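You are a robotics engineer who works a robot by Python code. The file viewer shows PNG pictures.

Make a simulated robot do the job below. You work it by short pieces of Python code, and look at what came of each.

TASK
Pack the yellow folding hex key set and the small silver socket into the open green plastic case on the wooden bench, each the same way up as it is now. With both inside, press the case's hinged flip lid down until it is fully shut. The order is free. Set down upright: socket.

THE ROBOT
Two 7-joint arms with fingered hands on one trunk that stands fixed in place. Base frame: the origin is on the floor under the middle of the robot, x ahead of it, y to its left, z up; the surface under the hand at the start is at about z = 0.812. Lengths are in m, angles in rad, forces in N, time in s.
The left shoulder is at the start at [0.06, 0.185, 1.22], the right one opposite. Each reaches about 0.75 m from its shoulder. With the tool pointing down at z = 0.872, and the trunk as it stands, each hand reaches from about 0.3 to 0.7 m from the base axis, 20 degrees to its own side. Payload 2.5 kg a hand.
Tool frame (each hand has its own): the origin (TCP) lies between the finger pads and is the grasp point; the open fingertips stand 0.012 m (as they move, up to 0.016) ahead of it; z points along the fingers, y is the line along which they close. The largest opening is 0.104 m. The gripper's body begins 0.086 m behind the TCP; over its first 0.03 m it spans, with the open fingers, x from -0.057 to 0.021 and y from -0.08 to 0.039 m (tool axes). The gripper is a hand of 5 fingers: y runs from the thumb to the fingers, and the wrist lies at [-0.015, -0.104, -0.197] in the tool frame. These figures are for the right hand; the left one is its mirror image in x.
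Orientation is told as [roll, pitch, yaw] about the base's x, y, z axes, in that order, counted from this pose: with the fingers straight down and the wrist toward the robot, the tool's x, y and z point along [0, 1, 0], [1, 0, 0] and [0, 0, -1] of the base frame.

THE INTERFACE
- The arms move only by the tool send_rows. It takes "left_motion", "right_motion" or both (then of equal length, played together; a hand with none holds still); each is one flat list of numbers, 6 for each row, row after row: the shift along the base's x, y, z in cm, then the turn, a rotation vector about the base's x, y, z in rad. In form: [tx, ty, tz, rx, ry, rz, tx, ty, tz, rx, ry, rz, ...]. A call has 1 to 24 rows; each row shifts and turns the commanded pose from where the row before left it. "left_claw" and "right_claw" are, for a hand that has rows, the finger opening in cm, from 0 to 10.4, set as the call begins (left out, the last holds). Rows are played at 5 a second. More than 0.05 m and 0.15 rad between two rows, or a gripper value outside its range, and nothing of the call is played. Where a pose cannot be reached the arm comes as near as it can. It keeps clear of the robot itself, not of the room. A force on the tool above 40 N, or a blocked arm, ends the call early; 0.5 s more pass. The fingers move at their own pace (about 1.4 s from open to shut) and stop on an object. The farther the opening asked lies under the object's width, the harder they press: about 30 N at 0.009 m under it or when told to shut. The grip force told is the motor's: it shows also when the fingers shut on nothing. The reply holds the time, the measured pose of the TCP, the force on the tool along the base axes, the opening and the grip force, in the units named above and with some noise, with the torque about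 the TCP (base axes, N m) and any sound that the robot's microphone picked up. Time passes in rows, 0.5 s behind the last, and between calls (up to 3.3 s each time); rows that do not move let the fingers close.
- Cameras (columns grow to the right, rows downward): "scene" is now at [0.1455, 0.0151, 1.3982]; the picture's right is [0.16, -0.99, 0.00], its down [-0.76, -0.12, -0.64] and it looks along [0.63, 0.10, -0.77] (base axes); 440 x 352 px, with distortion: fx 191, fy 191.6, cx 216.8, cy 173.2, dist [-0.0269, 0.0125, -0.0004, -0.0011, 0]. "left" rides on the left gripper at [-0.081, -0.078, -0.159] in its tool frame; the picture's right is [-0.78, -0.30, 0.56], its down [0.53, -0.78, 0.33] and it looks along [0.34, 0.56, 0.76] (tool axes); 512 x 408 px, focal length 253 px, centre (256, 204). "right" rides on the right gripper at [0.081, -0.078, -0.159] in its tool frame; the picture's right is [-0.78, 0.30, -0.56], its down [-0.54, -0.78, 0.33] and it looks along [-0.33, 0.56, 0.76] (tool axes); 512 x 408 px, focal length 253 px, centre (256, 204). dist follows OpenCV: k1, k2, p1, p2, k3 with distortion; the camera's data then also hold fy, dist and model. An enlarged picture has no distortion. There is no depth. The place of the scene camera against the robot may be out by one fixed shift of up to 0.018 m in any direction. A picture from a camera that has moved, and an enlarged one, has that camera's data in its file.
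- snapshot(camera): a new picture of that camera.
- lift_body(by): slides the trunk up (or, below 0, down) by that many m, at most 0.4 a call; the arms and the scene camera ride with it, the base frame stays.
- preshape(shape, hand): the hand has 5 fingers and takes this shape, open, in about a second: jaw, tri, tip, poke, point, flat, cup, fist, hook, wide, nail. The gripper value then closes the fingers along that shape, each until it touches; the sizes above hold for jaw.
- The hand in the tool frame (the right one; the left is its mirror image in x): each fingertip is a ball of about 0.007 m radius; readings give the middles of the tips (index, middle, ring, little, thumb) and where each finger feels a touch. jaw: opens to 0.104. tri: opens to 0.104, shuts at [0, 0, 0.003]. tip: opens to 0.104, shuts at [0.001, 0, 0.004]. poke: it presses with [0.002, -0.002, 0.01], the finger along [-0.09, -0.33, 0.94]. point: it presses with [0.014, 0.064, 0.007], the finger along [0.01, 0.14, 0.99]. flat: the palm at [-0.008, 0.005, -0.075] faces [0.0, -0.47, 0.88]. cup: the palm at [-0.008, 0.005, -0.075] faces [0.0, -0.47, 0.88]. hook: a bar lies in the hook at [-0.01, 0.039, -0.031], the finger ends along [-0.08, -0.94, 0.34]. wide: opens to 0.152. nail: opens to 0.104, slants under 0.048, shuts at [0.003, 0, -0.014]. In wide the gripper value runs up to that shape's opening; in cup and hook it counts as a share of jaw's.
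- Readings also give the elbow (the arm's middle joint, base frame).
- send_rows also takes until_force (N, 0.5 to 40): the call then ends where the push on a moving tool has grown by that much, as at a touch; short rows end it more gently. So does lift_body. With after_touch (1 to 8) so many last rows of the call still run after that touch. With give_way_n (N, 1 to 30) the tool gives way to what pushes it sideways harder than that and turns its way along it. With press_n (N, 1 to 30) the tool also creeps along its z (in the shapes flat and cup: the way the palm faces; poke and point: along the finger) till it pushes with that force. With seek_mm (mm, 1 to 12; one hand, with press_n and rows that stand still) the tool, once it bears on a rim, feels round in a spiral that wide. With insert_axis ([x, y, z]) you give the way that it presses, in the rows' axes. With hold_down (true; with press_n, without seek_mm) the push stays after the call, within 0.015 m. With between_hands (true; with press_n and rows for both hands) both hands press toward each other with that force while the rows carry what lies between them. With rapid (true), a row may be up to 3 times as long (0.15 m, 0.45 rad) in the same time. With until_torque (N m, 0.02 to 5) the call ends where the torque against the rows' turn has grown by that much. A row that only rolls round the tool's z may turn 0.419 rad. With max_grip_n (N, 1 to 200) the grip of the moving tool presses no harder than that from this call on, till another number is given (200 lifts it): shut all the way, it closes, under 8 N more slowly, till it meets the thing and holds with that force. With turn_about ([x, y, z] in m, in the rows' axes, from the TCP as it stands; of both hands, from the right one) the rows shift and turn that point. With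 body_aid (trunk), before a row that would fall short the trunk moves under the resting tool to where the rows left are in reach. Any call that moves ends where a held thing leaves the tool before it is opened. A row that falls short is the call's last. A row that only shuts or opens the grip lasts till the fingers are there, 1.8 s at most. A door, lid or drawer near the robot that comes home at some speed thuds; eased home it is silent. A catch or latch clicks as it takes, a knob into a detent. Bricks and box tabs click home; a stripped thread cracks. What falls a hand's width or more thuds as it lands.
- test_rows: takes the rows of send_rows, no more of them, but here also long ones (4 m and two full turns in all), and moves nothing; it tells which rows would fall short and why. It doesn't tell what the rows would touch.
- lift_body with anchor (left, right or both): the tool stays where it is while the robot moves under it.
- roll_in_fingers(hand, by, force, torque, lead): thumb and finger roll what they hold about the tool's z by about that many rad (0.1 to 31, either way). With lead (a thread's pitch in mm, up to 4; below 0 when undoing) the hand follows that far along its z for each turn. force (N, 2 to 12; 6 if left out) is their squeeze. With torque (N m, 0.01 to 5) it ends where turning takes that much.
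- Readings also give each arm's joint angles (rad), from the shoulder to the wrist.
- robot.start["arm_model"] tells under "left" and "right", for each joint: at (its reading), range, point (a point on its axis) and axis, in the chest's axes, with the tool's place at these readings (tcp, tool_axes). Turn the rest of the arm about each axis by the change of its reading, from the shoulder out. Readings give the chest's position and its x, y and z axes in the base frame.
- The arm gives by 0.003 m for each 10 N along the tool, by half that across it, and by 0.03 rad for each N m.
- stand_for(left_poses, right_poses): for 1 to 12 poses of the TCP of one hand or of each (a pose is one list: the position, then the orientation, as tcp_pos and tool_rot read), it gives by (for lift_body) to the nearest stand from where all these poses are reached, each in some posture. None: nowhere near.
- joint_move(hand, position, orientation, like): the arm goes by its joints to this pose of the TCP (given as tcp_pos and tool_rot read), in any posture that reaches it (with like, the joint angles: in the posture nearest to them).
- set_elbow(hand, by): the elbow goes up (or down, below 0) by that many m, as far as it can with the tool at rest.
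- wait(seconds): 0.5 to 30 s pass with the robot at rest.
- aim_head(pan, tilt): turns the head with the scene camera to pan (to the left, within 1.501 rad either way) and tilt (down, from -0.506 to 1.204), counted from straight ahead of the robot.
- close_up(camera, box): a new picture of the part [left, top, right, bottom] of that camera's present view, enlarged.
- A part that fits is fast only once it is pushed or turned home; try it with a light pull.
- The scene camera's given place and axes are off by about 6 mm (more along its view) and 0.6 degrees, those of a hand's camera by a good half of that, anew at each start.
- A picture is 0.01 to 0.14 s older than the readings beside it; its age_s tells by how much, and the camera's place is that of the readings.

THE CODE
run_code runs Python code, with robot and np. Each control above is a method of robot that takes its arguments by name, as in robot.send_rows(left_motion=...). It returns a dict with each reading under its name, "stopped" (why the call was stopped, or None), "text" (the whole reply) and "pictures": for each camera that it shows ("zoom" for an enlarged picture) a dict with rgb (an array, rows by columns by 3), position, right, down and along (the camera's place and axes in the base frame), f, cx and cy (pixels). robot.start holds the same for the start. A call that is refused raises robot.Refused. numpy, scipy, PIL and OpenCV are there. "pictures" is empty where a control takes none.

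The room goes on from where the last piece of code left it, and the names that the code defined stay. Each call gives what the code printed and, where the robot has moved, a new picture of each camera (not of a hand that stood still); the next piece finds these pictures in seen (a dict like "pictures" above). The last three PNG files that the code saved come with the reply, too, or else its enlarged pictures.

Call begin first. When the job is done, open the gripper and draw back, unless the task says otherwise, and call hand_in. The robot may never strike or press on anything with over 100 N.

Request:
begin()

```text
The code runs in /workdir/runs/start0.
t: 0.0
left_tcp_pos: [0.3492, 0.2074, 1.1373]
left_tool_rot: [-0.002, -0.001, 0.001]
left_wrist_force: [-0.3, 0.3, 0.5]
left_ft_torque: [0.0, 0.0, -0.07]
left_width: 0.1038
left_finger_force: 0.1
left_shape: jaw
left_fingertips: [[-0.0059, 0.0584, 0.0031], [0.0103, 0.0585, 0.0042], [0.0273, 0.0599, 0.0006], [0.0429, 0.0578, -0.0183], [-0.0001, -0.0598, 0.0028]]
left_joint angles: [-0.012, 2.049, 0.447, 2.447, 1.616, -1.115, 1.124]
left_elbow: [0.0795, 0.4216, 1.3532]
right_tcp_pos: [0.5155, -0.1144, 1.0679]
right_tool_rot: [-0.001, 0.003, -0.002]
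right_wrist_force: [-0.7, -0.4, 1.0]
right_ft_torque: [-0.03, 0.0, -0.04]
right_width: 0.1037
right_finger_force: 0.1
right_shape: jaw
right_fingertips: [[0.0059, 0.0573, 0.0028], [-0.0109, 0.0583, 0.0034], [-0.0281, 0.0586, 0.0009], [-0.0429, 0.0566, -0.0187], [0.0004, -0.0581, 0.0014]]
right_joint angles: [1.384, 0.667, -1.152, 1.813, -2.215, 1.571, -2.133]
right_elbow: [0.2821, -0.3359, 1.1843]
trunk travel left (down, up): [-0.775, 0.075]
chest position: [0.0044, 0.0001, 1.2192]
chest axes: [[1.0, -0.0002, -0.0032], [0.0002, 1.0, -0.0006], [0.0032, 0.0006, 1.0]]
head pan, tilt: [0.155, 0.874]
at 0 s; pictures: scene, right, left
```

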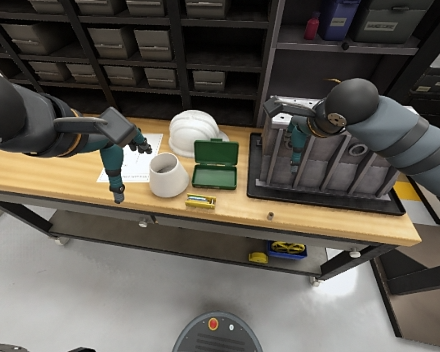

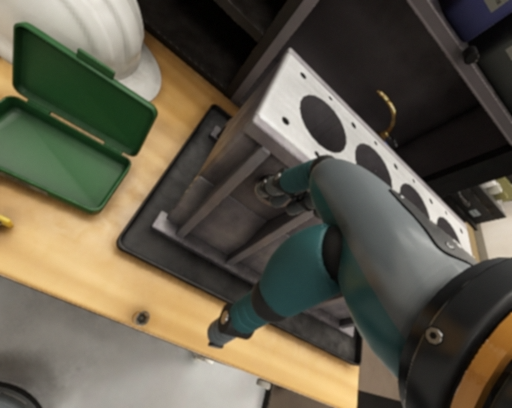

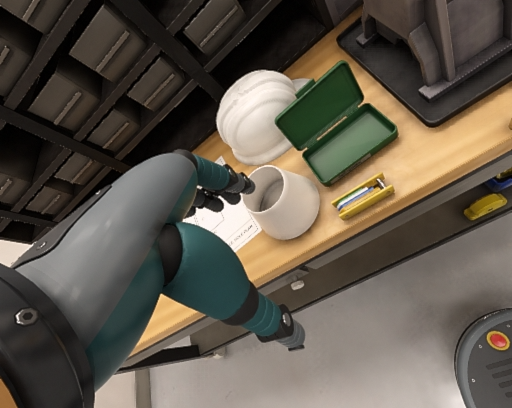

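```python
from PIL import Image
import cv2, json
print(robot.start.keys())
for k,p in robot.start['pictures'].items():
    print(k,{a:(np.round(b,4).tolist() if not isinstance(b,str) else b) for a,b in p.items() if a!='rgb'})
print(robot.start['arm_model'])
z1=robot.close_up(camera='scene',box=[150,105,290,225])
z2=robot.close_up(camera='left',box=[260,50,420,230])
z3=robot.close_up(camera='right',box=[0,0,200,240])
```

```text
dict_keys(['stopped', 'text', 't', 'left_tcp_pos', 'left_tool_rot', 'left_wrist_force', 'left_ft_torque', 'left_width', 'left_finger_force', 'left_shape', 'left_fingertips', 'left_joint angles', 'left_elbow', 'right_tcp_pos', 'right_tool_rot', 'right_wrist_force', 'right_ft_torque', 'right_width', 'right_finger_force', 'right_shape', 'right_fingertips', 'right_joint angles', 'right_elbow', 'trunk travel left (down, up)', 'chest position', 'chest axes', 'head pan, tilt', 'pictures', 'arm_model'])
scene {'position': [0.1455, 0.0151, 1.3982], 'right': [0.1553, -0.9879, 0.0001], 'down': [-0.7604, -0.1196, -0.6384], 'along': [0.6306, 0.0991, -0.7697], 'f': 191.0, 'cx': 216.8, 'cy': 173.2, 'fy': 191.6, 'dist': [-0.0269, 0.0125, -0.0004, -0.0011, 0.0], 'model': 'radial', 'age_s': 0.02}
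right {'position': [0.4378, -0.033, 1.2273], 'right': [0.296, -0.7767, 0.556], 'down': [-0.7787, -0.5333, -0.3305], 'along': [0.5533, -0.3351, -0.7627], 'f': 252.7, 'cx': 256.0, 'cy': 204.0, 'age_s': 0.028}
left {'position': [0.2697, 0.1266, 1.2932], 'right': [-0.2954, -0.7766, -0.5564], 'down': [-0.7775, 0.5338, -0.3323], 'along': [0.5551, 0.3345, -0.7616], 'f': 252.7, 'cx': 256.0, 'cy': 204.0, 'age_s': 0.018}
{'left': {'at': [-0.01257, 2.04954, 0.44663, 2.44678, 1.6153, -1.11527, 1.12312], 'range': [[-1.15192, 2.96706], [-0.40143, 2.56563], [-2.56563, 2.56563], [0.03491, 2.51327], [-2.86234, 2.86234], [-2.00713, 2.00713], [-3.00197, 3.00197]], 'point': [[0.0561, 0.1241, 0.0002], [0.0561, 0.1843, 0.0003], [0.0564, 0.2562, 0.0376], [0.0753, 0.4199, 0.1323], [0.1363, 0.3622, 0.1346], [0.2363, 0.2219, 0.1148], [0.2696, 0.2219, 0.0711]], 'axis': [[0.0, -1.0, -0.0006], [1.0, 0.0, -0.0093], [-0.0043, -0.8873, -0.4611], [0.4245, 0.4159, -0.8043], [-0.5765, 0.8091, 0.1142], [-0.7165, -0.4333, -0.5468], [-0.6064, -0.0006, 0.7951]], 'slides': [False, False, False, False, False, False, False], 'tcp': [0.3419, 0.207, -0.0818], 'tool_axes': [[-0.0008, 1.0, 0.0002], [1.0, 0.0008, 0.0058], [0.0058, 0.0002, -1.0]]}, 'right': {'at': [1.38387, 0.66654, -1.15174, 1.8134, -2.21412, 1.57045, -2.13279], 'range': [[-1.15192, 2.96706], [-0.40143, 2.56563], [-2.56563, 2.56563], [0.03491, 2.51327], [-2.86234, 2.86234], [-2.00713, 2.00713], [-3.00197, 3.00197]], 'point': [[0.0561, -0.1255, 0.0001], [0.0561, -0.1857, 0.0], [0.1187, -0.2358, -0.0116], [0.2773, -0.3382, -0.0329], [0.3301, -0.2778, -0.0079], [0.4038, -0.1312, 0.0482], [0.4371, -0.1312, 0.0044]], 'axis': [[0.0, -1.0, -0.0006], [-0.1827, 0.0006, -0.9832], [0.7728, -0.6181, -0.1439], [-0.0805, -0.3204, 0.9439], [0.4254, 0.8453, 0.3232],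 [-0.6729, 0.5343, -0.5116], [0.6053, 0.0002, -0.796]], 'slides': [False, False, False, False, False, False, False], 'tcp': [0.5092, -0.1161, -0.1486], 'tool_axes': [[0.0012, 1.0, 0.0012], [1.0, -0.0012, 0.0044], [0.0044, 0.0012, -1.0]]}}
at 0 s; pictures: 002_zoom.png, 003_zoom.png, 004_zoom.png
```

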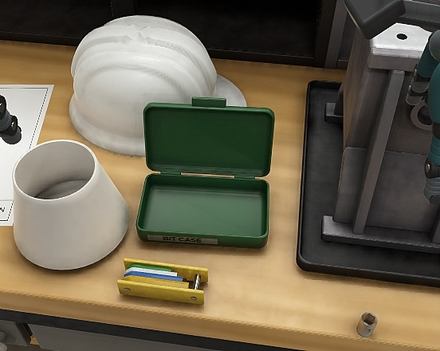

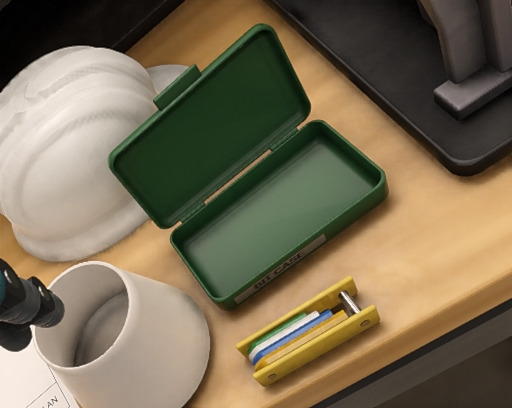

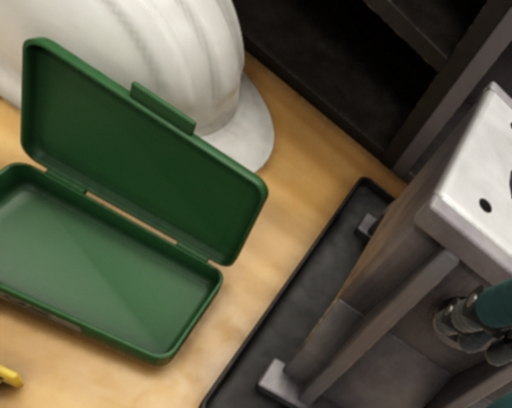

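```python
from scipy.spatial.transform import Rotation as Rot
def ray(p,u,v):
    if 'dist' in p and p.get('dist') is not None:
        K=np.array([[p['f'],0,p['cx']],[0,p.get('fy',p['f']),p['cy']],[0,0,1]])
        xy=cv2.undistortPoints(np.array([[[u,v]]],float),K,np.array(p['dist']))[0,0]
    else:
        xy=[(u-p['cx'])/p['f'],(v-p['cy'])/p.get('fy',p['f'])]
    d=np.array(p['right'])*xy[0]+np.array(p['down'])*xy[1]+np.array(p['along'])
    return np.array(p['position']),d/np.linalg.norm(d)
def onz(p,u,v,z):
    o,d=ray(p,u,v); return o+d*(z-o[2])/d[2]
def tri(obs):
    A=np.zeros((3,3));b=np.zeros(3);R=[]
    for p,u,v in obs:
        o,d=ray(p,u,v);M=np.eye(3)-np.outer(d,d);A+=M;b+=M@o;R.append((o,M))
    X=np.linalg.solve(A,b)
    return np.round(X,4),[round(float(np.linalg.norm(M@(X-o))),4) for o,M in R]
def proj(p,X):
    d=np.array(X)-np.array(p['position'])
    x,y,z=d@np.array(p['right']),d@np.array(p['down']),d@np.array(p['along'])
    return np.array([p['cx']+p['f']*x/z,p['cy']+p.get('fy',p['f'])*y/z])
def info(p): return {a:(np.round(b,4).tolist() if not isinstance(b,str) else b) for a,b in p.items() if a!='rgb'}
def big(p,name,s=2,box=None):
    im=Image.fromarray(np.asarray(p['rgb']).astype(np.uint8))
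    if box: im=im.crop(box)
    im=im.resize((int(im.width*s),int(im.height*s)),Image.LANCZOS); im.save(name)
S1,L1,R1=[z['pictures']['zoom'] for z in (z1,z2,z3)]
for p in (S1,L1,R1): print(info(p))
big(S1,'s1.png');big(L1,'l1.png');big(R1,'r1.png')
```

```text
{'position': [0.1455, 0.0151, 1.3982], 'right': [0.1553, -0.9879, 0.0001], 'down': [-0.7604, -0.1196, -0.6384], 'along': [0.6306, 0.0991, -0.7697], 'f': 556.1, 'cx': 210.1, 'cy': 199.2, 'age_s': 0.02}
{'position': [0.2697, 0.1266, 1.2932], 'right': [-0.2954, -0.7766, -0.5564], 'down': [-0.7775, 0.5338, -0.3323], 'along': [0.5551, 0.3345, -0.7616], 'f': 572.7, 'cx': 65.6, 'cy': 349.1, 'age_s': 0.018}
{'position': [0.4378, -0.033, 1.2273], 'right': [0.296, -0.7767, 0.556], 'down': [-0.7787, -0.5333, -0.3305], 'along': [0.5533, -0.3351, -0.7627], 'f': 429.5, 'cx': 435.2, 'cy': 346.8, 'age_s': 0.028}
at 0 s; pictures: s1.png, l1.png, r1.png
```

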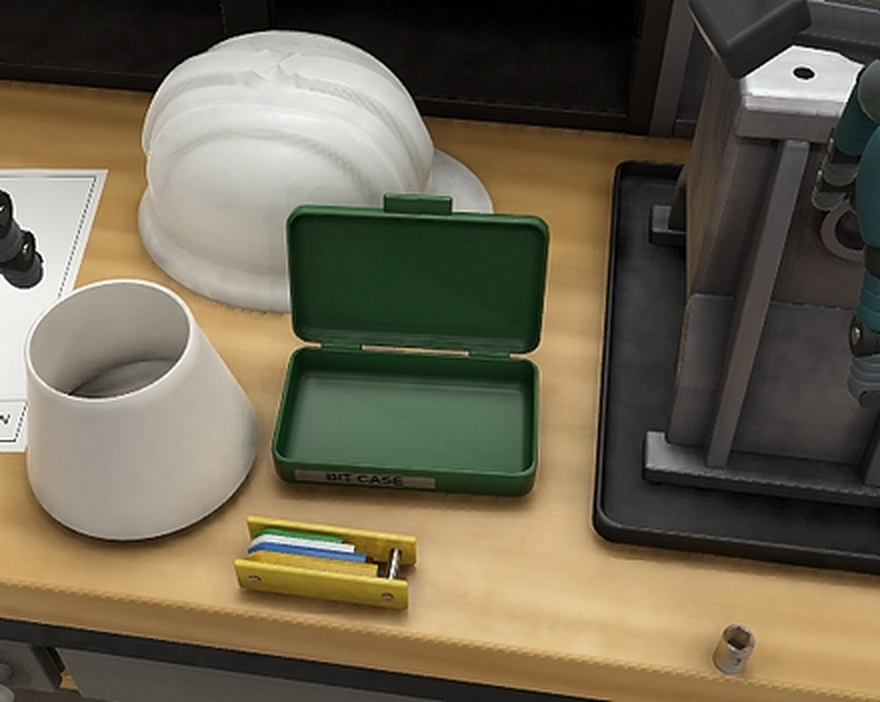

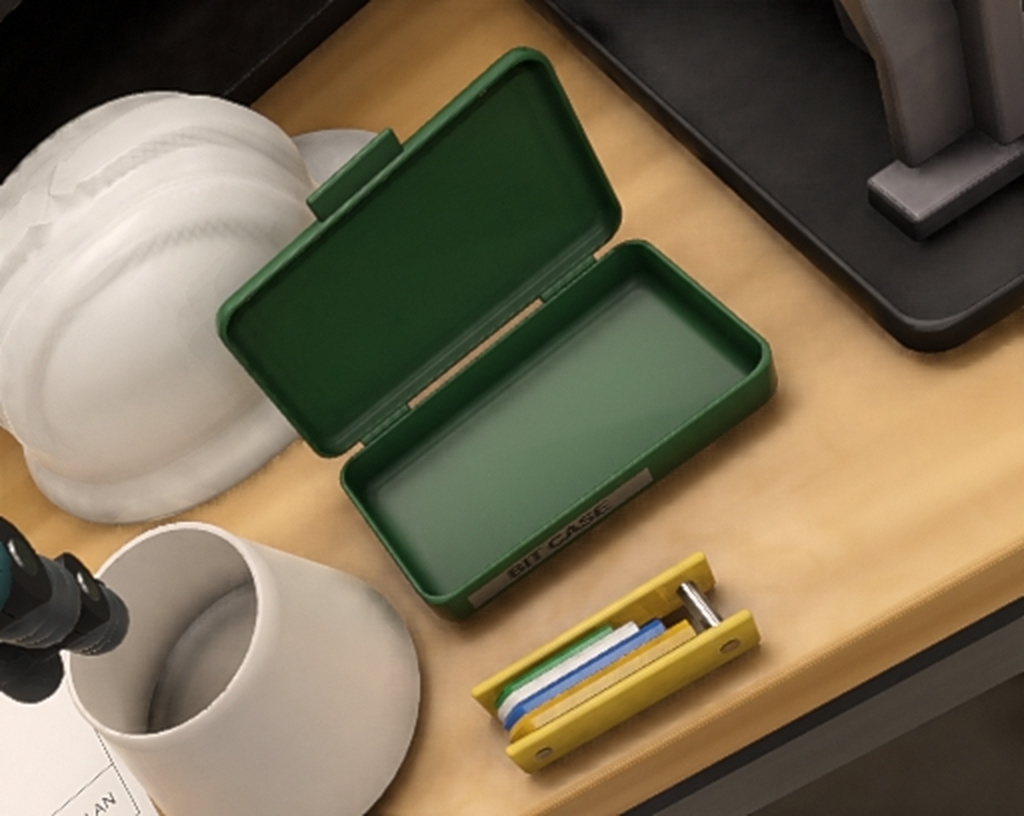

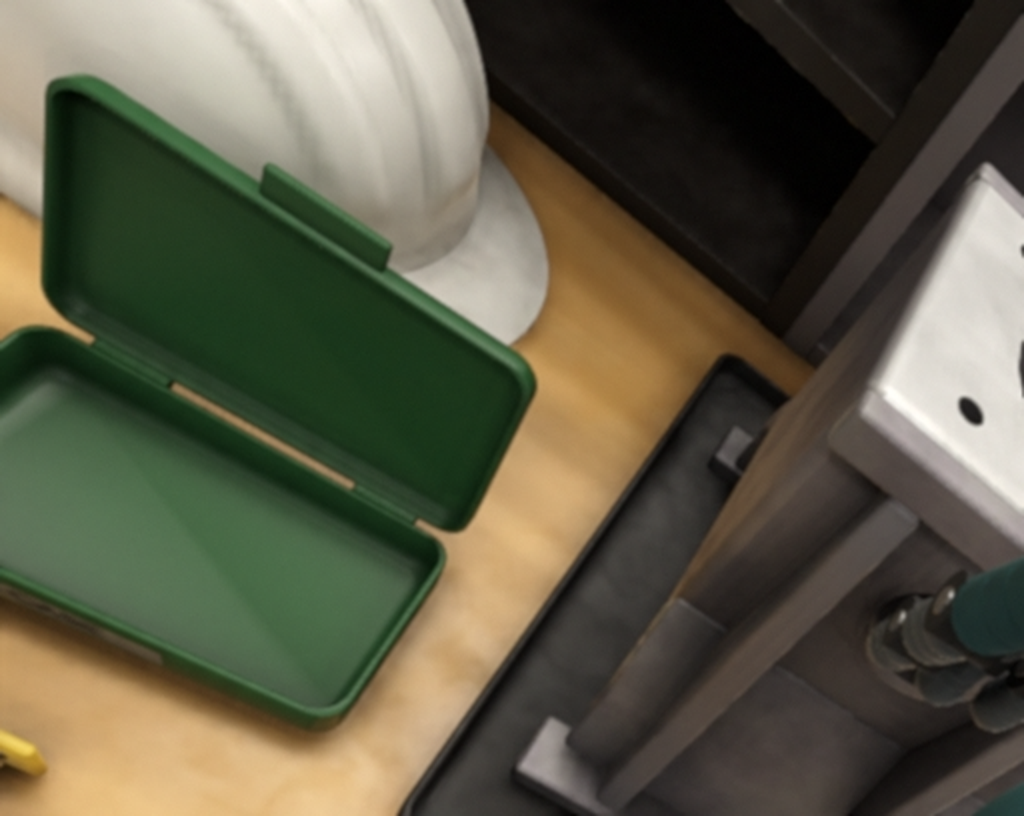

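```python
def T(name,s=None,l=None,r=None):
    obs=[(p,q[0]/2,q[1]/2) for p,q in ((S1,s),(L1,l),(R1,r)) if q]
    print(name,*tri(obs))
    if l and r: print('    LR',*tri(obs[-2:]))
T('tab L',(385,196),(308,202),(267,166))
T('tab R',(452,199),(389,129),(392,246))
T('hinge gap L',(364,347),(409,405),(172,386))
T('hinge gap R',(469,354),(541,300),(354,486))
T('base FR rim',(533,474),(770,358),(328,717))
T('base BR rim',(537,362),(637,241),(443,547))
T('base BL rim',(294,350),(343,473),(30,328))
T('base FL rim',(276,459),(443,604))
T('lid top R',(545,220),(532,48),(531,372))
T('lid top L',(291,211),(219,317),(62,79))
T('hex back L top',(248,517),(472,690))
T('hex back R top',(417,537),(702,553))
T('hex front L top',(235,562),(507,750))
T('hex front R top',(408,583),(750,611))
T('hex front R bot',(406,609),(760,642))
T('hex front L bot',(241,588),(528,772))
T('pot top ctr',(110,340),(162,630))
T('foot',(648,431),(869,180),(551,718))
R0=robot.start['pictures']['right']
print('socket',tri([(S1,737/2,637/2),(R0,142.5,318)]))
print(onz(S1,732/2,660/2,0.812))
print('engine top',tri([(S1,745/2,95/2),(R1,875/2,392/2)]))
```

```text
tab L [0.6704 0.1191 0.956 ] [0.0051, 0.0032, 0.0021]
    LR [0.6699 0.1186 0.96  ] [0.0004, 0.0004]
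tab R [0.6735 0.0782 0.9565] [0.0052, 0.0028, 0.0026]
    LR [0.6727 0.078  0.9609] [0.0001, 0.0001]
hinge gap L [0.6394 0.1321 0.8496] [0.005, 0.0026, 0.003]
    LR [0.6379 0.1319 0.8559] [0.0003, 0.0003]
hinge gap R [0.6437 0.0608 0.8505] [0.005, 0.0028, 0.0035]
    LR [0.641  0.0608 0.8587] [0.0011, 0.0011]
base FR rim [0.5522 0.0108 0.8481] [0.0041, 0.0021, 0.0042]
    LR [0.5502 0.0122 0.8565] [0.0019, 0.0019]
base BR rim [0.6387 0.0169 0.8538] [0.0043, 0.0016, 0.0052]
    LR [0.6358 0.0184 0.8613] [0.0028, 0.0028]
base BL rim [0.6279 0.1754 0.851 ] [0.0044, 0.0029, 0.0022]
    LR [0.6264 0.1736 0.8573] [0.0003, 0.0003]
base FL rim [0.5444 0.1682 0.8377] [0.0022, 0.0022]
lid top R [0.6691 0.0204 0.9494] [0.0037, 0.0014, 0.0037]
    LR [0.6676 0.0207 0.9535] [0.0019, 0.0019]
lid top L [0.6606 0.1759 0.9448] [0.0053, 0.0044, 0.0009]
    LR [0.6598 0.1742 0.9493] [0.0015, 0.0015]
hex back L top [0.5072 0.178  0.8249] [0.002, 0.002]
hex back R top [0.5002 0.0722 0.8374] [0.0011, 0.0011]
hex front L top [0.4763 0.1786 0.8214] [0.0017, 0.0017]
hex front R top [0.4678 0.0721 0.8388] [0.0012, 0.0012]
hex front R bot [0.4661 0.0732 0.8114] [0.0013, 0.0013]
hex front L bot [0.4757 0.1788 0.791 ] [0.0014, 0.0014]
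pot top ctr [0.5806 0.2766 0.892 ] [0.0032, 0.0032]
foot [ 0.601  -0.0598  0.8426] [0.0035, 0.0027, 0.0035]
    LR [ 0.5977 -0.0578  0.8518] [0.002, 0.002]
socket (array([ 0.4607, -0.1109,  0.8395]), [0.0021, 0.0021])
[ 0.46114067 -0.11617202  0.812     ]
engine top (array([ 0.6908, -0.0806,  1.0306]), [0.0011, 0.0011])
at 0 s; pictures: none, as the robot has not moved
```

```python
RB=np.array([[0,1,0],[1,0,0],[0,0,-1]],float).T
state=dict(robot.start)
def upd(r):
    global state
    state={**state,**{k:v for k,v in r.items() if k!='pictures'}}
    return r
def pos(h): return np.array(state[h+'_tcp_pos'])
def rot(h): return Rot.from_euler('xyz',state[h+'_tool_rot'])
def rep(r,h):
    print(h,'t',r.get('t'),'stop:',r.get('stopped'),'pos',r[h+'_tcp_pos'],'rot',r[h+'_tool_rot'],'F',r[h+'_wrist_force'],'w',r[h+'_width'],'gf',r[h+'_finger_force'])
    for l in r['text'].split('\n'):
        if any(w in l.lower() for w in ('sound','touch','short','click','thud','heard','mean','slip','left the')): print('   >',l)
def rows_to(h,p=None,e=None,step=0.02,astep=0.08,nmin=1):
    d=(np.array(p)-pos(h)) if p is not None else np.zeros(3)
    rv=(Rot.from_euler('xyz',e)*rot(h).inv()).as_rotvec() if e is not None else np.zeros(3)
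    n=int(max(nmin,np.ceil(np.linalg.norm(d)/step),np.ceil(np.linalg.norm(rv)/astep)))
    return [list(d/n*100)+list(rv/n)]*n
def flat(rows): return [float(x) for r in rows for x in r]
def go(h,p=None,e=None,step=0.02,astep=0.08,claw=None,still=0,quiet=False,**kw):
    rows=rows_to(h,p,e,step,astep)+[[0]*6]*still
    while rows:
        a={h+'_motion':flat(rows[:24])}; rows=rows[24:]
        if claw is not None: a[h+'_claw']=claw
        r=upd(robot.send_rows(**a,**kw))
        if r['stopped']: break
    if not quiet: rep(r,h)
    return r
def test(h,p=None,e=None):
    r=robot.test_rows(**{h+'_motion':flat(rows_to(h,p,e,0.04,0.12))}); print(r['text'])
test('left',[0.42,0.16,1.0],[0,0,0])
test('right',[0.42,-0.13,0.98],[0,0,0])
r=go('left',[0.42,0.16,1.0],[0,0,0])
r=go('right',[0.42,-0.13,0.98],[0,0,0])
print(r['text'])
```

```text
every row is in reach
left fingertips at the last pose, as now bent (base frame): [[0.477, 0.154, 0.996], [0.478, 0.171, 0.995], [0.479, 0.188, 0.999], [0.476, 0.203, 1.018], [0.36, 0.16, 0.997]]
every row is in reach
right fingertips at the last pose, as now bent (base frame): [[0.477, -0.125, 0.978], [0.478, -0.142, 0.977], [0.478, -0.159, 0.981], [0.476, -0.174, 1.0], [0.36, -0.131, 0.979]]
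left t 2.9 stop: None pos [0.4188, 0.1603, 0.9987] rot [-0.002, 0.001, 0.001] F [0.8, 1.1, -0.2] w 0.1038 gf 0.1
right t 5.4 stop: None pos [0.4185, -0.1303, 0.9796] rot [-0.001, 0.004, -0.002] F [-0.3, -0.1, -0.4] w 0.1037 gf 0.1
t: 5.4
left_tcp_pos: [0.4189, 0.16, 0.9983]
left_tool_rot: [-0.002, 0.001, 0.001]
left_wrist_force: [-0.4, -0.3, -0.1]
left_ft_torque: [-0.03, 0.04, -0.01]
left_width: 0.1038
left_finger_force: 0.0
left_shape: jaw
left_fingertips: [[-0.0059, 0.0584, 0.0031], [0.0103, 0.0585, 0.0042], [0.0273, 0.0599, 0.0006], [0.0429, 0.0578, -0.0183], [-0.0001, -0.0598, 0.0028]]
left_joint angles: [-0.812, 2.395, 0.564, 2.297, 0.902, -0.86, 1.765]
left_elbow: [0.2217, 0.3607, 1.3471]
right_tcp_pos: [0.4185, -0.1303, 0.9796]
right_tool_rot: [-0.001, 0.004, -0.002]
right_wrist_force: [-0.3, -0.1, -0.4]
right_ft_torque: [0.0, 0.01, 0.03]
right_width: 0.1037
right_finger_force: 0.1
right_shape: jaw
right_fingertips: [[0.0059, 0.0573, 0.0028], [-0.0109, 0.0583, 0.0034], [-0.0281, 0.0586, 0.0009], [-0.0429, 0.0566, -0.0187], [0.0004, -0.0581, 0.0014]]
right_joint angles: [1.127, 0.901, -1.255, 2.271, -2.426, 1.531, -1.864]
right_elbow: [0.2256, -0.3826, 1.1454]
right joints allow a turn about the tool's z of: [5.236, -0.698]
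trunk travel left (down, up): [-0.775, 0.075]
chest position: [0.0041, 0.001, 1.2194]
chest axes: [[1.0, 0.0, -0.0034], [0.0, 1.0, 0.0], [0.0034, 0.0, 1.0]]
head pan, tilt: [0.155, 0.874]
at 5 s; pictures: scene, right, left
```

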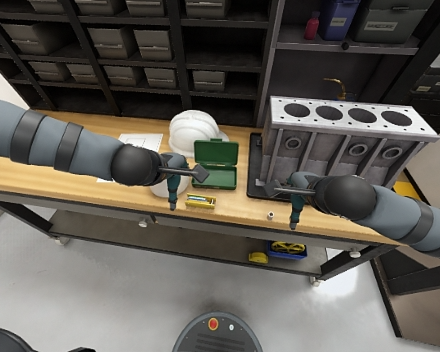

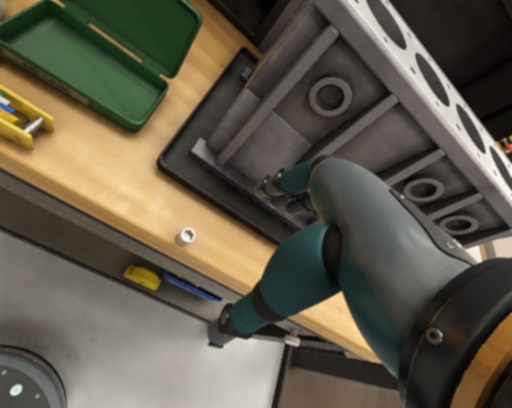

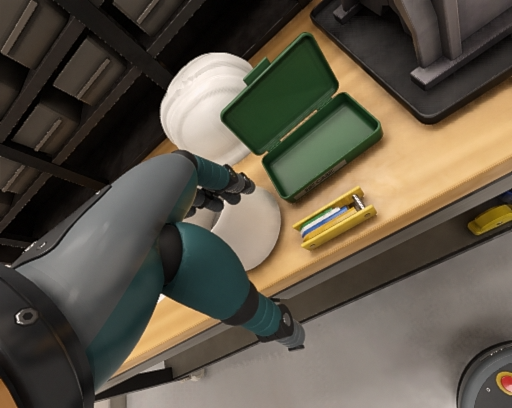

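```python
L2=robot.close_up(camera='left',box=[280,170,392,260])['pictures']['zoom']
L2c=robot.close_up(camera='left',box=[200,25,420,205])['pictures']['zoom']
R2=robot.close_up(camera='right',box=[0,0,220,176])['pictures']['zoom']
R2s=robot.close_up(camera='right',box=[150,205,225,265])['pictures']['zoom']
big(L2,'a.png');big(L2c,'b.png');big(R2,'c.png')
for p in (L2,L2c,R2,R2s): print(info(p))
```

```text
{'position': [0.3408, 0.0807, 1.1547], 'right': [-0.2968, -0.7763, -0.5561], 'down': [-0.7782, 0.5342, -0.3302], 'along': [0.5534, 0.3348, -0.7627], 'f': 1145.4, 'cx': -106.7, 'cy': 154.1, 'age_s': 0.046}
{'position': [0.3408, 0.0807, 1.1547], 'right': [-0.2968, -0.7763, -0.5561], 'down': [-0.7782, 0.5342, -0.3302], 'along': [0.5534, 0.3348, -0.7627], 'f': 572.7, 'cx': 133.6, 'cy': 405.7, 'age_s': 0.046}
{'position': [0.3425, -0.0489, 1.1389], 'right': [0.2971, -0.7761, 0.5562], 'down': [-0.7786, -0.5341, -0.3294], 'along': [0.5527, -0.3352, -0.763], 'f': 585.7, 'cx': 593.5, 'cy': 472.9, 'age_s': 0.024}
{'position': [0.3425, -0.0489, 1.1389], 'right': [0.2971, -0.7761, 0.5562], 'down': [-0.7786, -0.5341, -0.3294], 'along': [0.5527, -0.3352, -0.763], 'f': 1718.2, 'cx': 721.8, 'cy': -6.8, 'age_s': 0.024}
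at 5 s; pictures: a.png, b.png, c.png
```

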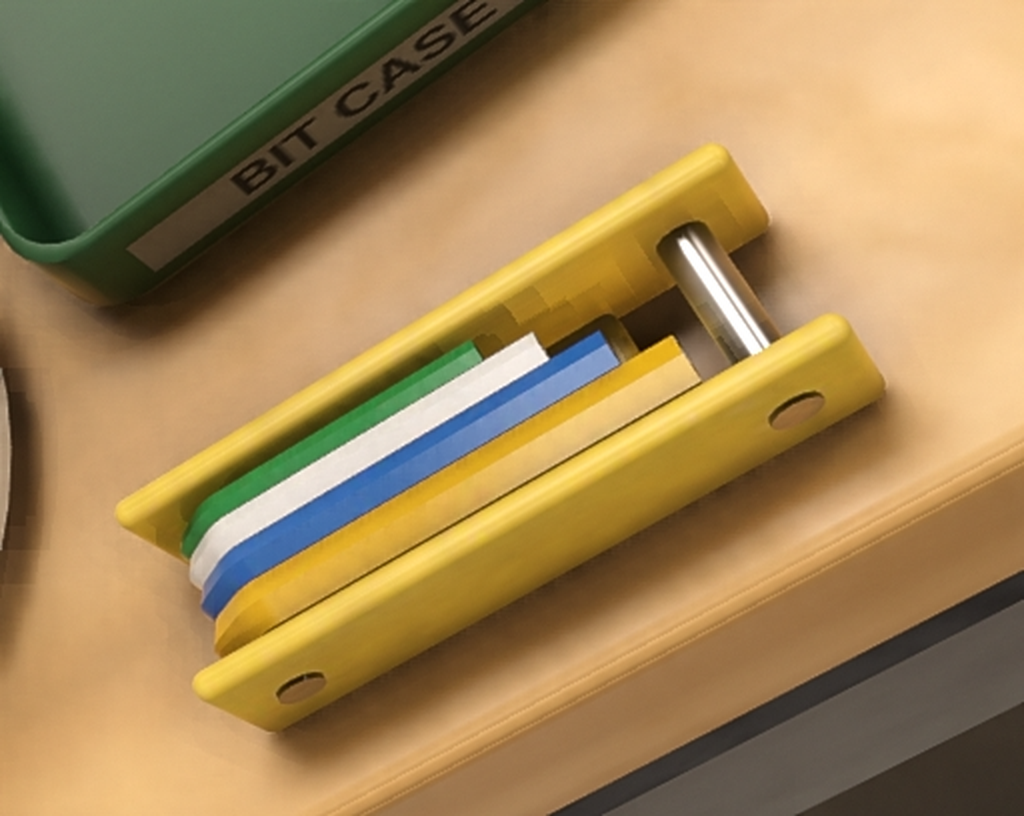

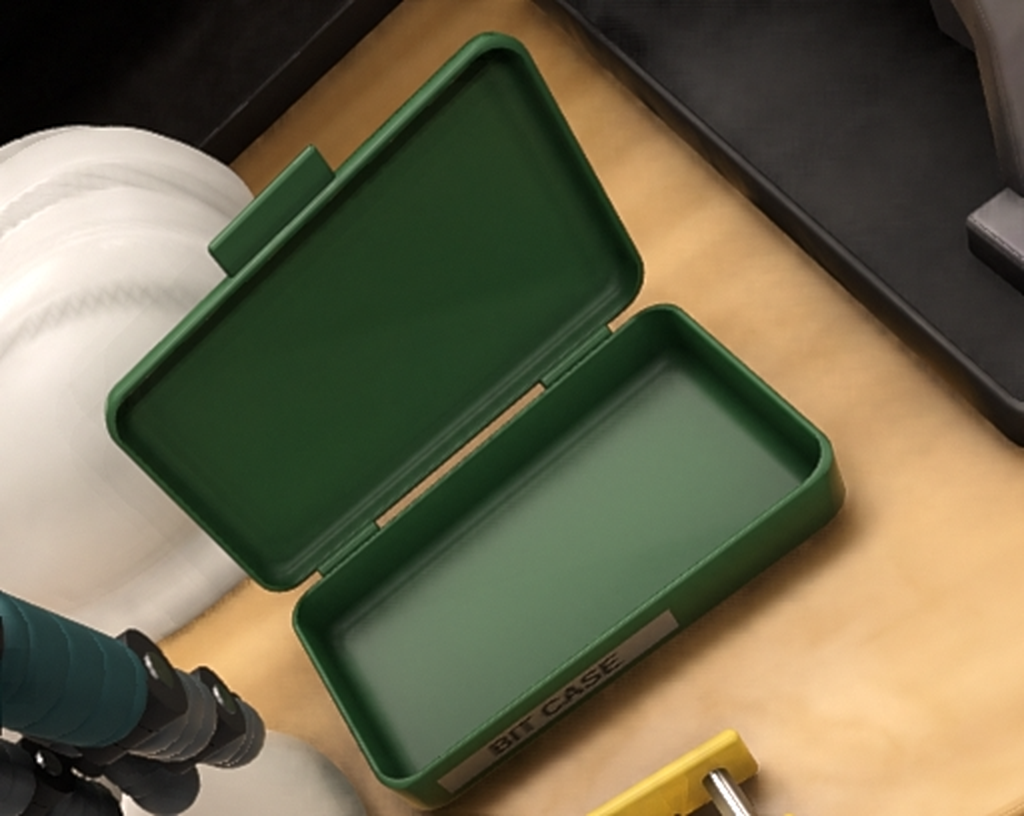

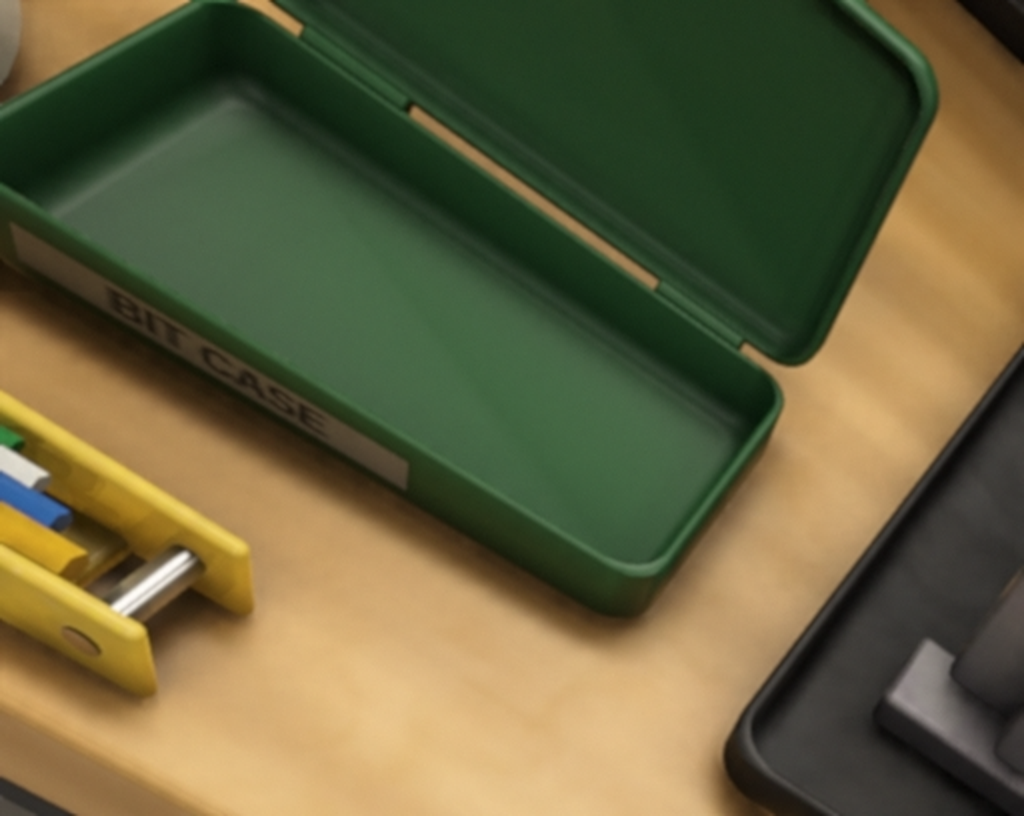

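```python
def TT(name,*obs): 
    r=tri([(p,u/2,v/2) for p,u,v in obs]); print(name,*r); return r[0]
TT('hex back R top',(L2,716,150),(R2,243,547),(L1,700,556))
TT('hex front R top',(L2,836,320),(R2,139,629),(L1,748,613))
TT('hex front R bot',(L2,884,386),(R2,153,692),(L1,760,642))
TT('hex back R bot',(L2,769,222),(R2,250,611))
TT('hex pin R',(L2,796,410),(R2,82,640),(L1,730,646))
TT('label R top',(L2c,671,611),(R2,409,463),(L1,648,468))
TT('label R bot',(L2c,678,626),(R2,406,489),(L1,652,480))
TT('label L top',(L2c,437,781),(R2,10,224),(L1,468,598))
TT('gap L',(L2c,377,523),(R2,412,108),(L1,409,405),(R1,172,386))
TT('gap R',(L2c,542,385),(R2,657,285),(L1,541,300),(R1,354,486))
TT('gap RR',(L2c,610,327),(R2,742,346),(L1,595,257),(R1,417,522))
TT('gap LL',(L2c,319,575),(R2,301,32),(L1,362,443),(R1,93,341))
TT('tab L',(L2c,209,248),(L1,308,202),(R1,267,166))
TT('tab R',(L2c,312,146),(L1,389,129),(R1,392,246))
for z in (0.838,0.843):
    print(z,[np.round(onz(L2,u/2,v/2,z),4) for u,v in ((121,511),(716,150),(836,320),(199,683))])
for z in (0.812,0.817):
    print(z,[np.round(onz(L2,u/2,v/2,z),4) for u,v in ((273,731),(884,388))])
big(R2s,'a.png')
```

```text
hex back R top [0.4939 0.0749 0.8509] [0.0005, 0.0001, 0.0004]
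hex front R top [0.4638 0.0746 0.8516] [0.0007, 0.0007, 0.0009]
hex front R bot [0.4628 0.0743 0.8255] [0.0004, 0.0013, 0.0012]
hex back R bot [0.4934 0.0746 0.8249] [0.0006, 0.0006]
hex pin R [0.4609 0.0851 0.8388] [0.0007, 0.0004, 0.0005]
label R top [0.542  0.069  0.8458] [0.0008, 0.0005, 0.0012]
label R bot [0.5426 0.0694 0.835 ] [0.0007, 0.0009, 0.0012]
label L top [0.5387 0.157  0.842 ] [0.0006, 0.0012, 0.001]
gap L [0.6402 0.1329 0.8504] [0.0001, 0.0024, 0.0019, 0.0016]
gap R [0.6436 0.0613 0.852 ] [0.0005, 0.003, 0.0023, 0.0025]
gap RR [0.6443 0.0338 0.8532] [0.0004, 0.0032, 0.0024, 0.0025]
gap LL [0.6382 0.1609 0.8499] [0.0005, 0.0028, 0.0024, 0.0021]
tab L [0.6717 0.1193 0.9573] [0.0014, 0.0014, 0.0005]
tab R [0.6754 0.0786 0.9572] [0.0017, 0.0015, 0.001]
0.838 [array([0.5008, 0.1782, 0.838 ]), array([0.5005, 0.0751, 0.838 ]), array([0.4693, 0.0751, 0.838 ]), array([0.4695, 0.1783, 0.838 ])]
0.843 [array([0.4983, 0.1767, 0.843 ]), array([0.4979, 0.0752, 0.843 ]), array([0.4672, 0.0752, 0.843 ]), array([0.4675, 0.1767, 0.843 ])]
0.812 [array([0.467 , 0.1784, 0.812 ]), array([0.4673, 0.0746, 0.812 ])]
0.817 [array([0.4651, 0.177 , 0.817 ]), array([0.4655, 0.0747, 0.817 ])]
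at 5 s; pictures: a.png
```

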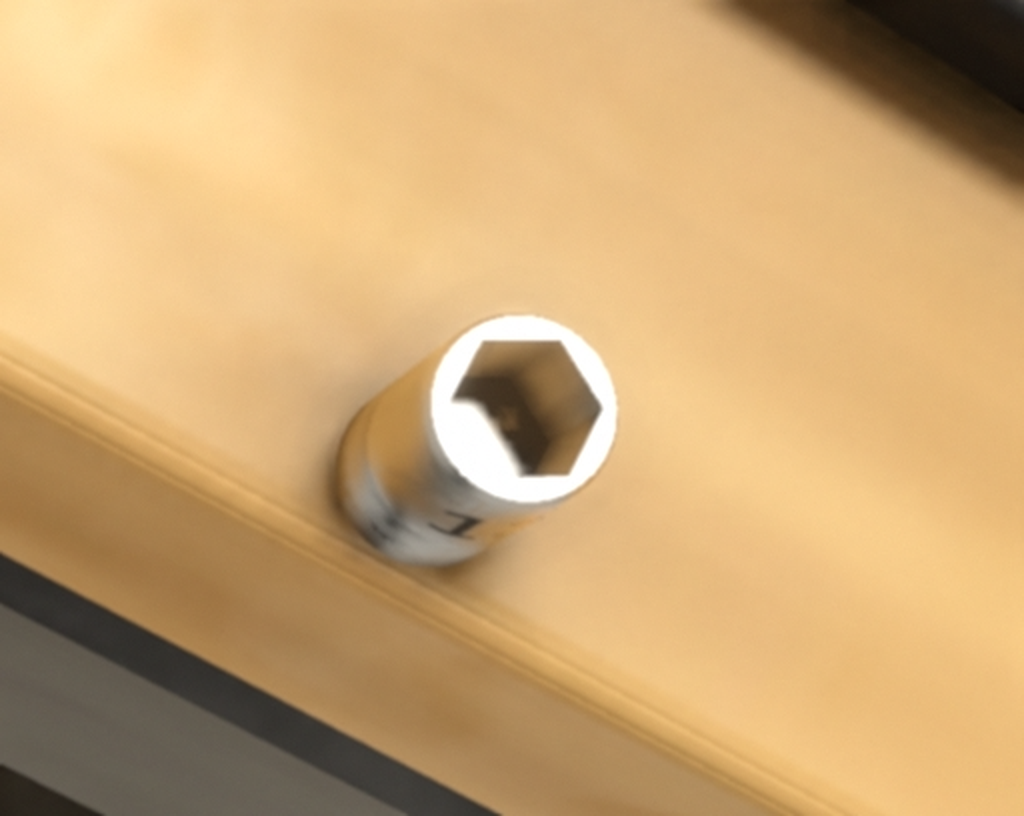

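```python
r=go('left',[0.40,0.24,1.03],[0,0,0])
for sh in ('tip','tri'):
    r=upd(robot.preshape(shape=sh,hand='right')); print(sh,r['right_width'],r['right_fingertips'])
    for c in (3.5,1.8,0):
        r=upd(robot.send_rows(right_motion=[0]*6*5,right_claw=c)); print('  ',c,r['right_width'],r['right_fingertips'])
print(r['text'])
```

```text
left t 7.2 stop: None pos [0.399, 0.2406, 1.0306] rot [0.004, 0.002, 0.0] F [-0.9, -0.7, 0.1] w 0.1038 gf 0.1
tip 0.1036 [[0.0005, 0.0568, 0.0028], [-0.0094, -0.0043, -0.0461], [-0.025, -0.0073, -0.053], [-0.0374, -0.0089, -0.0569], [0.0004, -0.0581, 0.0014]]
   3.5 0.0345 [[0.0003, 0.0235, 0.004], [-0.0093, -0.0041, -0.0473], [-0.0247, -0.0078, -0.0552], [-0.0362, -0.0081, -0.0624], [0.0006, -0.0254, 0.0032]]
   1.8 0.0173 [[0.0013, 0.016, 0.004], [-0.0093, -0.0041, -0.0473], [-0.0247, -0.0078, -0.0552], [-0.0373, -0.0078, -0.0625], [0.0, -0.0162, 0.0037]]
   0 0.0 [[0.003, -0.0063, 0.0006], [-0.0096, -0.0029, -0.0523], [-0.0245, -0.0069, -0.0617], [-0.0359, -0.0065, -0.0664], [-0.0071, 0.0031, -0.0003]]
tri 0.0988 [[0.0079, 0.0523, 0.005], [-0.0087, 0.0569, 0.0052], [-0.0244, -0.0068, -0.0559], [-0.036, -0.0079, -0.062], [0.0006, -0.0556, 0.0035]]
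   3.5 0.0347 [[0.0078, 0.0252, 0.004], [-0.0083, 0.0249, 0.0042], [-0.0244, -0.0068, -0.0559], [-0.0359, -0.0083, -0.0613], [-0.0005, -0.0258, 0.0026]]
   1.8 0.0184 [[0.0081, 0.0158, 0.0046], [-0.0097, 0.0158, 0.0026], [-0.0249, -0.0073, -0.0552], [-0.0373, -0.0083, -0.0621], [0.0001, -0.0169, 0.0032]]
   0 0.0 [[0.0091, 0.0036, 0.0033], [-0.0093, 0.001, 0.002], [-0.0247, -0.0073, -0.0627], [-0.0359, -0.0068, -0.0688], [0.0003, 0.0021, 0.0001]]
t: 21.6
left_tcp_pos: [0.399, 0.2406, 1.0306]
left_tool_rot: [0.004, 0.002, 0.0]
left_wrist_force: [0.1, 0.3, 0.1]
left_mean force: [-0.1, -0.02, -0.11]
left_ft_torque: [-0.03, -0.02, -0.02]
left_width: 0.1038
left_finger_force: 0.1
left_shape: jaw
left_fingertips: [[-0.0059, 0.0584, 0.0031], [0.0103, 0.0585, 0.0042], [0.0273, 0.0599, 0.0006], [0.0429, 0.0578, -0.0183], [-0.0001, -0.0598, 0.0028]]
left_joint angles: [-0.384, 2.093, 0.225, 2.337, 1.087, -0.787, 1.306]
left_elbow: [0.1279, 0.4171, 1.341]
right_tcp_pos: [0.4186, -0.1298, 0.9799]
right_tool_rot: [0.002, -0.005, 0.0]
right_wrist_force: [0.8, -0.4, -0.3]
right_mean force: [-0.13, -0.02, -0.04]
right_ft_torque: [0.0, 0.0, 0.03]
right_width: 0.0
right_finger_force: 30.4
right_shape: tri
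right_fingertips: [[0.0091, 0.0036, 0.0033], [-0.0093, 0.001, 0.002], [-0.0247, -0.0073, -0.0627], [-0.0359, -0.0068, -0.0688], [0.0003, 0.0021, 0.0001]]
right_joint angles: [1.126, 0.904, -1.257, 2.274, -2.435, 1.527, -1.861]
right_elbow: [0.2256, -0.3826, 1.1454]
right joints allow a turn about the tool's z of: [5.236, -0.698]
trunk travel left (down, up): [-0.775, 0.075]
chest position: [0.0047, 0.001, 1.2202]
chest axes: [[1.0, 0.0, -0.003], [0.0, 1.0, -0.0005], [0.003, 0.0005, 1.0]]
head pan, tilt: [0.155, 0.874]
at 22 s; pictures: scene, right, left
```

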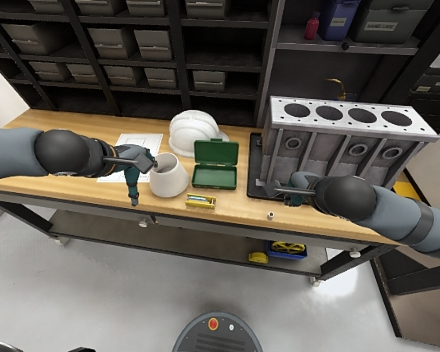

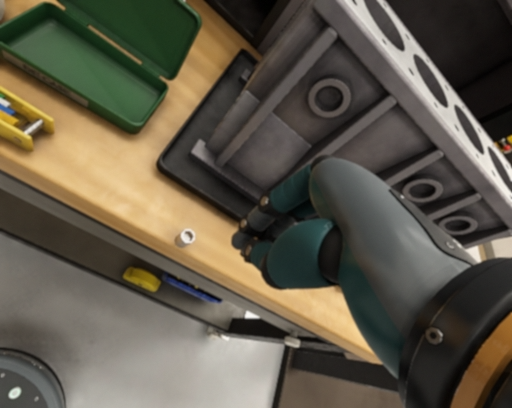

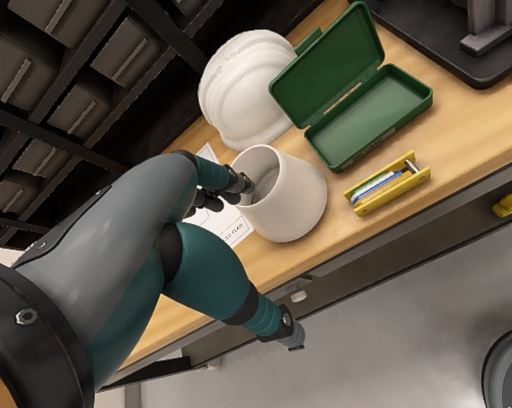

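```python
r=go('right',[0.485,-0.025,0.95],[0,0,0],claw=1.8)
R3=robot.snapshot(camera='right')['pictures']['right']
r=go('right',[0.485,-0.025,0.855],[0,0,0],until_force=5)
R4=robot.snapshot(camera='right')['pictures']['right']
r=upd(robot.send_rows(right_motion=[0,0,-0.2,0,0,0]*22,until_force=2.5)); print(r['text'])
```

```text
right t 23.6 stop: None pos [0.485, -0.0266, 0.9507] rot [-0.002, 0.001, -0.001] F [0.2, 0.5, 0.4] w 0.0182 gf 0.0
right t 28.5 stop: None pos [0.4865, -0.0251, 0.8531] rot [-0.002, 0.001, -0.001] F [0.4, -0.8, -0.1] w 0.0182 gf 0.1
t: 32.5
left_tcp_pos: [0.3995, 0.2409, 1.0303]
left_tool_rot: [0.004, 0.002, 0.0]
left_wrist_force: [0.3, 0.5, -1.2]
left_ft_torque: [0.01, 0.0, 0.0]
left_width: 0.1038
left_finger_force: 0.2
left_shape: jaw
left_fingertips: [[-0.0059, 0.0584, 0.0031], [0.0103, 0.0585, 0.0042], [0.0273, 0.0599, 0.0006], [0.0429, 0.0578, -0.0183], [-0.0001, -0.0598, 0.0028]]
left_joint angles: [-0.382, 2.093, 0.225, 2.339, 1.091, -0.787, 1.306]
left_elbow: [0.1279, 0.4171, 1.341]
right_tcp_pos: [0.4876, -0.0246, 0.8234]
right_tool_rot: [0.0, 0.001, -0.001]
right_wrist_force: [-1.2, 0.7, 2.5]
right_ft_torque: [0.01, 0.05, 0.0]
right_width: 0.0183
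right_finger_force: 0.1
right_shape: tri
right_fingertips: [[0.0079, 0.0161, 0.0035], [-0.0089, 0.016, 0.0037], [-0.0246, -0.0073, -0.0551], [-0.037, -0.0071, -0.0618], [-0.0003, -0.0164, 0.0036]]
right_touch: [[0.0113, 0.0175, 0.0121], -, -, -, [0.004, -0.0211, 0.0117]]
right_joint angles: [0.955, 0.38, -1.485, 1.555, -2.782, 1.223, -1.78]
right_elbow: [0.2741, -0.2682, 1.0699]
right joints allow a turn about the tool's z of: [1.396, -0.873]
trunk travel left (down, up): [-0.775, 0.075]
chest position: [0.0034, 0.0018, 1.2197]
chest axes: [[1.0, 0.0, -0.0032], [0.0, 1.0, -0.0012], [0.0032, 0.0012, 1.0]]
head pan, tilt: [0.155, 0.874]
stopped in row 17 (right hand): the force on the tool changed by as much as was asked; the commanded pose now lies on the row's line, as far along as the tool got
at 32 s; pictures: scene, right
```

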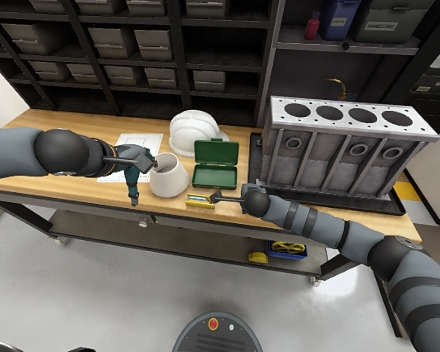

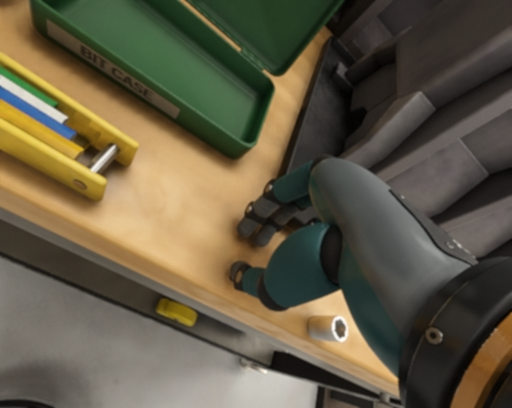

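```python
r=upd(robot.send_rows(right_motion=[0,0,0.3,0,0,0]+[0]*12)); rep(r,'right')
R5=robot.snapshot(camera='right')['pictures']['right']; P5=(pos('right'),rot('right'),r['right_fingertips'])
R5a=robot.close_up(camera='right',box=[20,0,290,215])['pictures']['zoom']
R5b=robot.close_up(camera='right',box=[200,190,400,350])['pictures']['zoom']
big(R5a,'a.png');big(R5b,'b.png');big(R3,'c.png')
r=go('right',[0.485,-0.025,0.90],[0,0,0])
```

```text
right t 33.3 stop: None pos [0.4862, -0.0243, 0.8278] rot [-0.002, 0.001, -0.001] F [-0.5, 0.7, 0.7] w 0.0176 gf 0.0
   > left_mean force: [0.23, 0.21, -0.05]
   > right_mean force: [0.22, -0.09, -0.12]
right t 34.5 stop: None pos [0.4846, -0.0258, 0.8984] rot [0.0, -0.001, -0.001] F [0.4, -0.6, 0.3] w 0.0177 gf 0.2
at 34 s; pictures: scene, right, a.png, b.png, c.png
```

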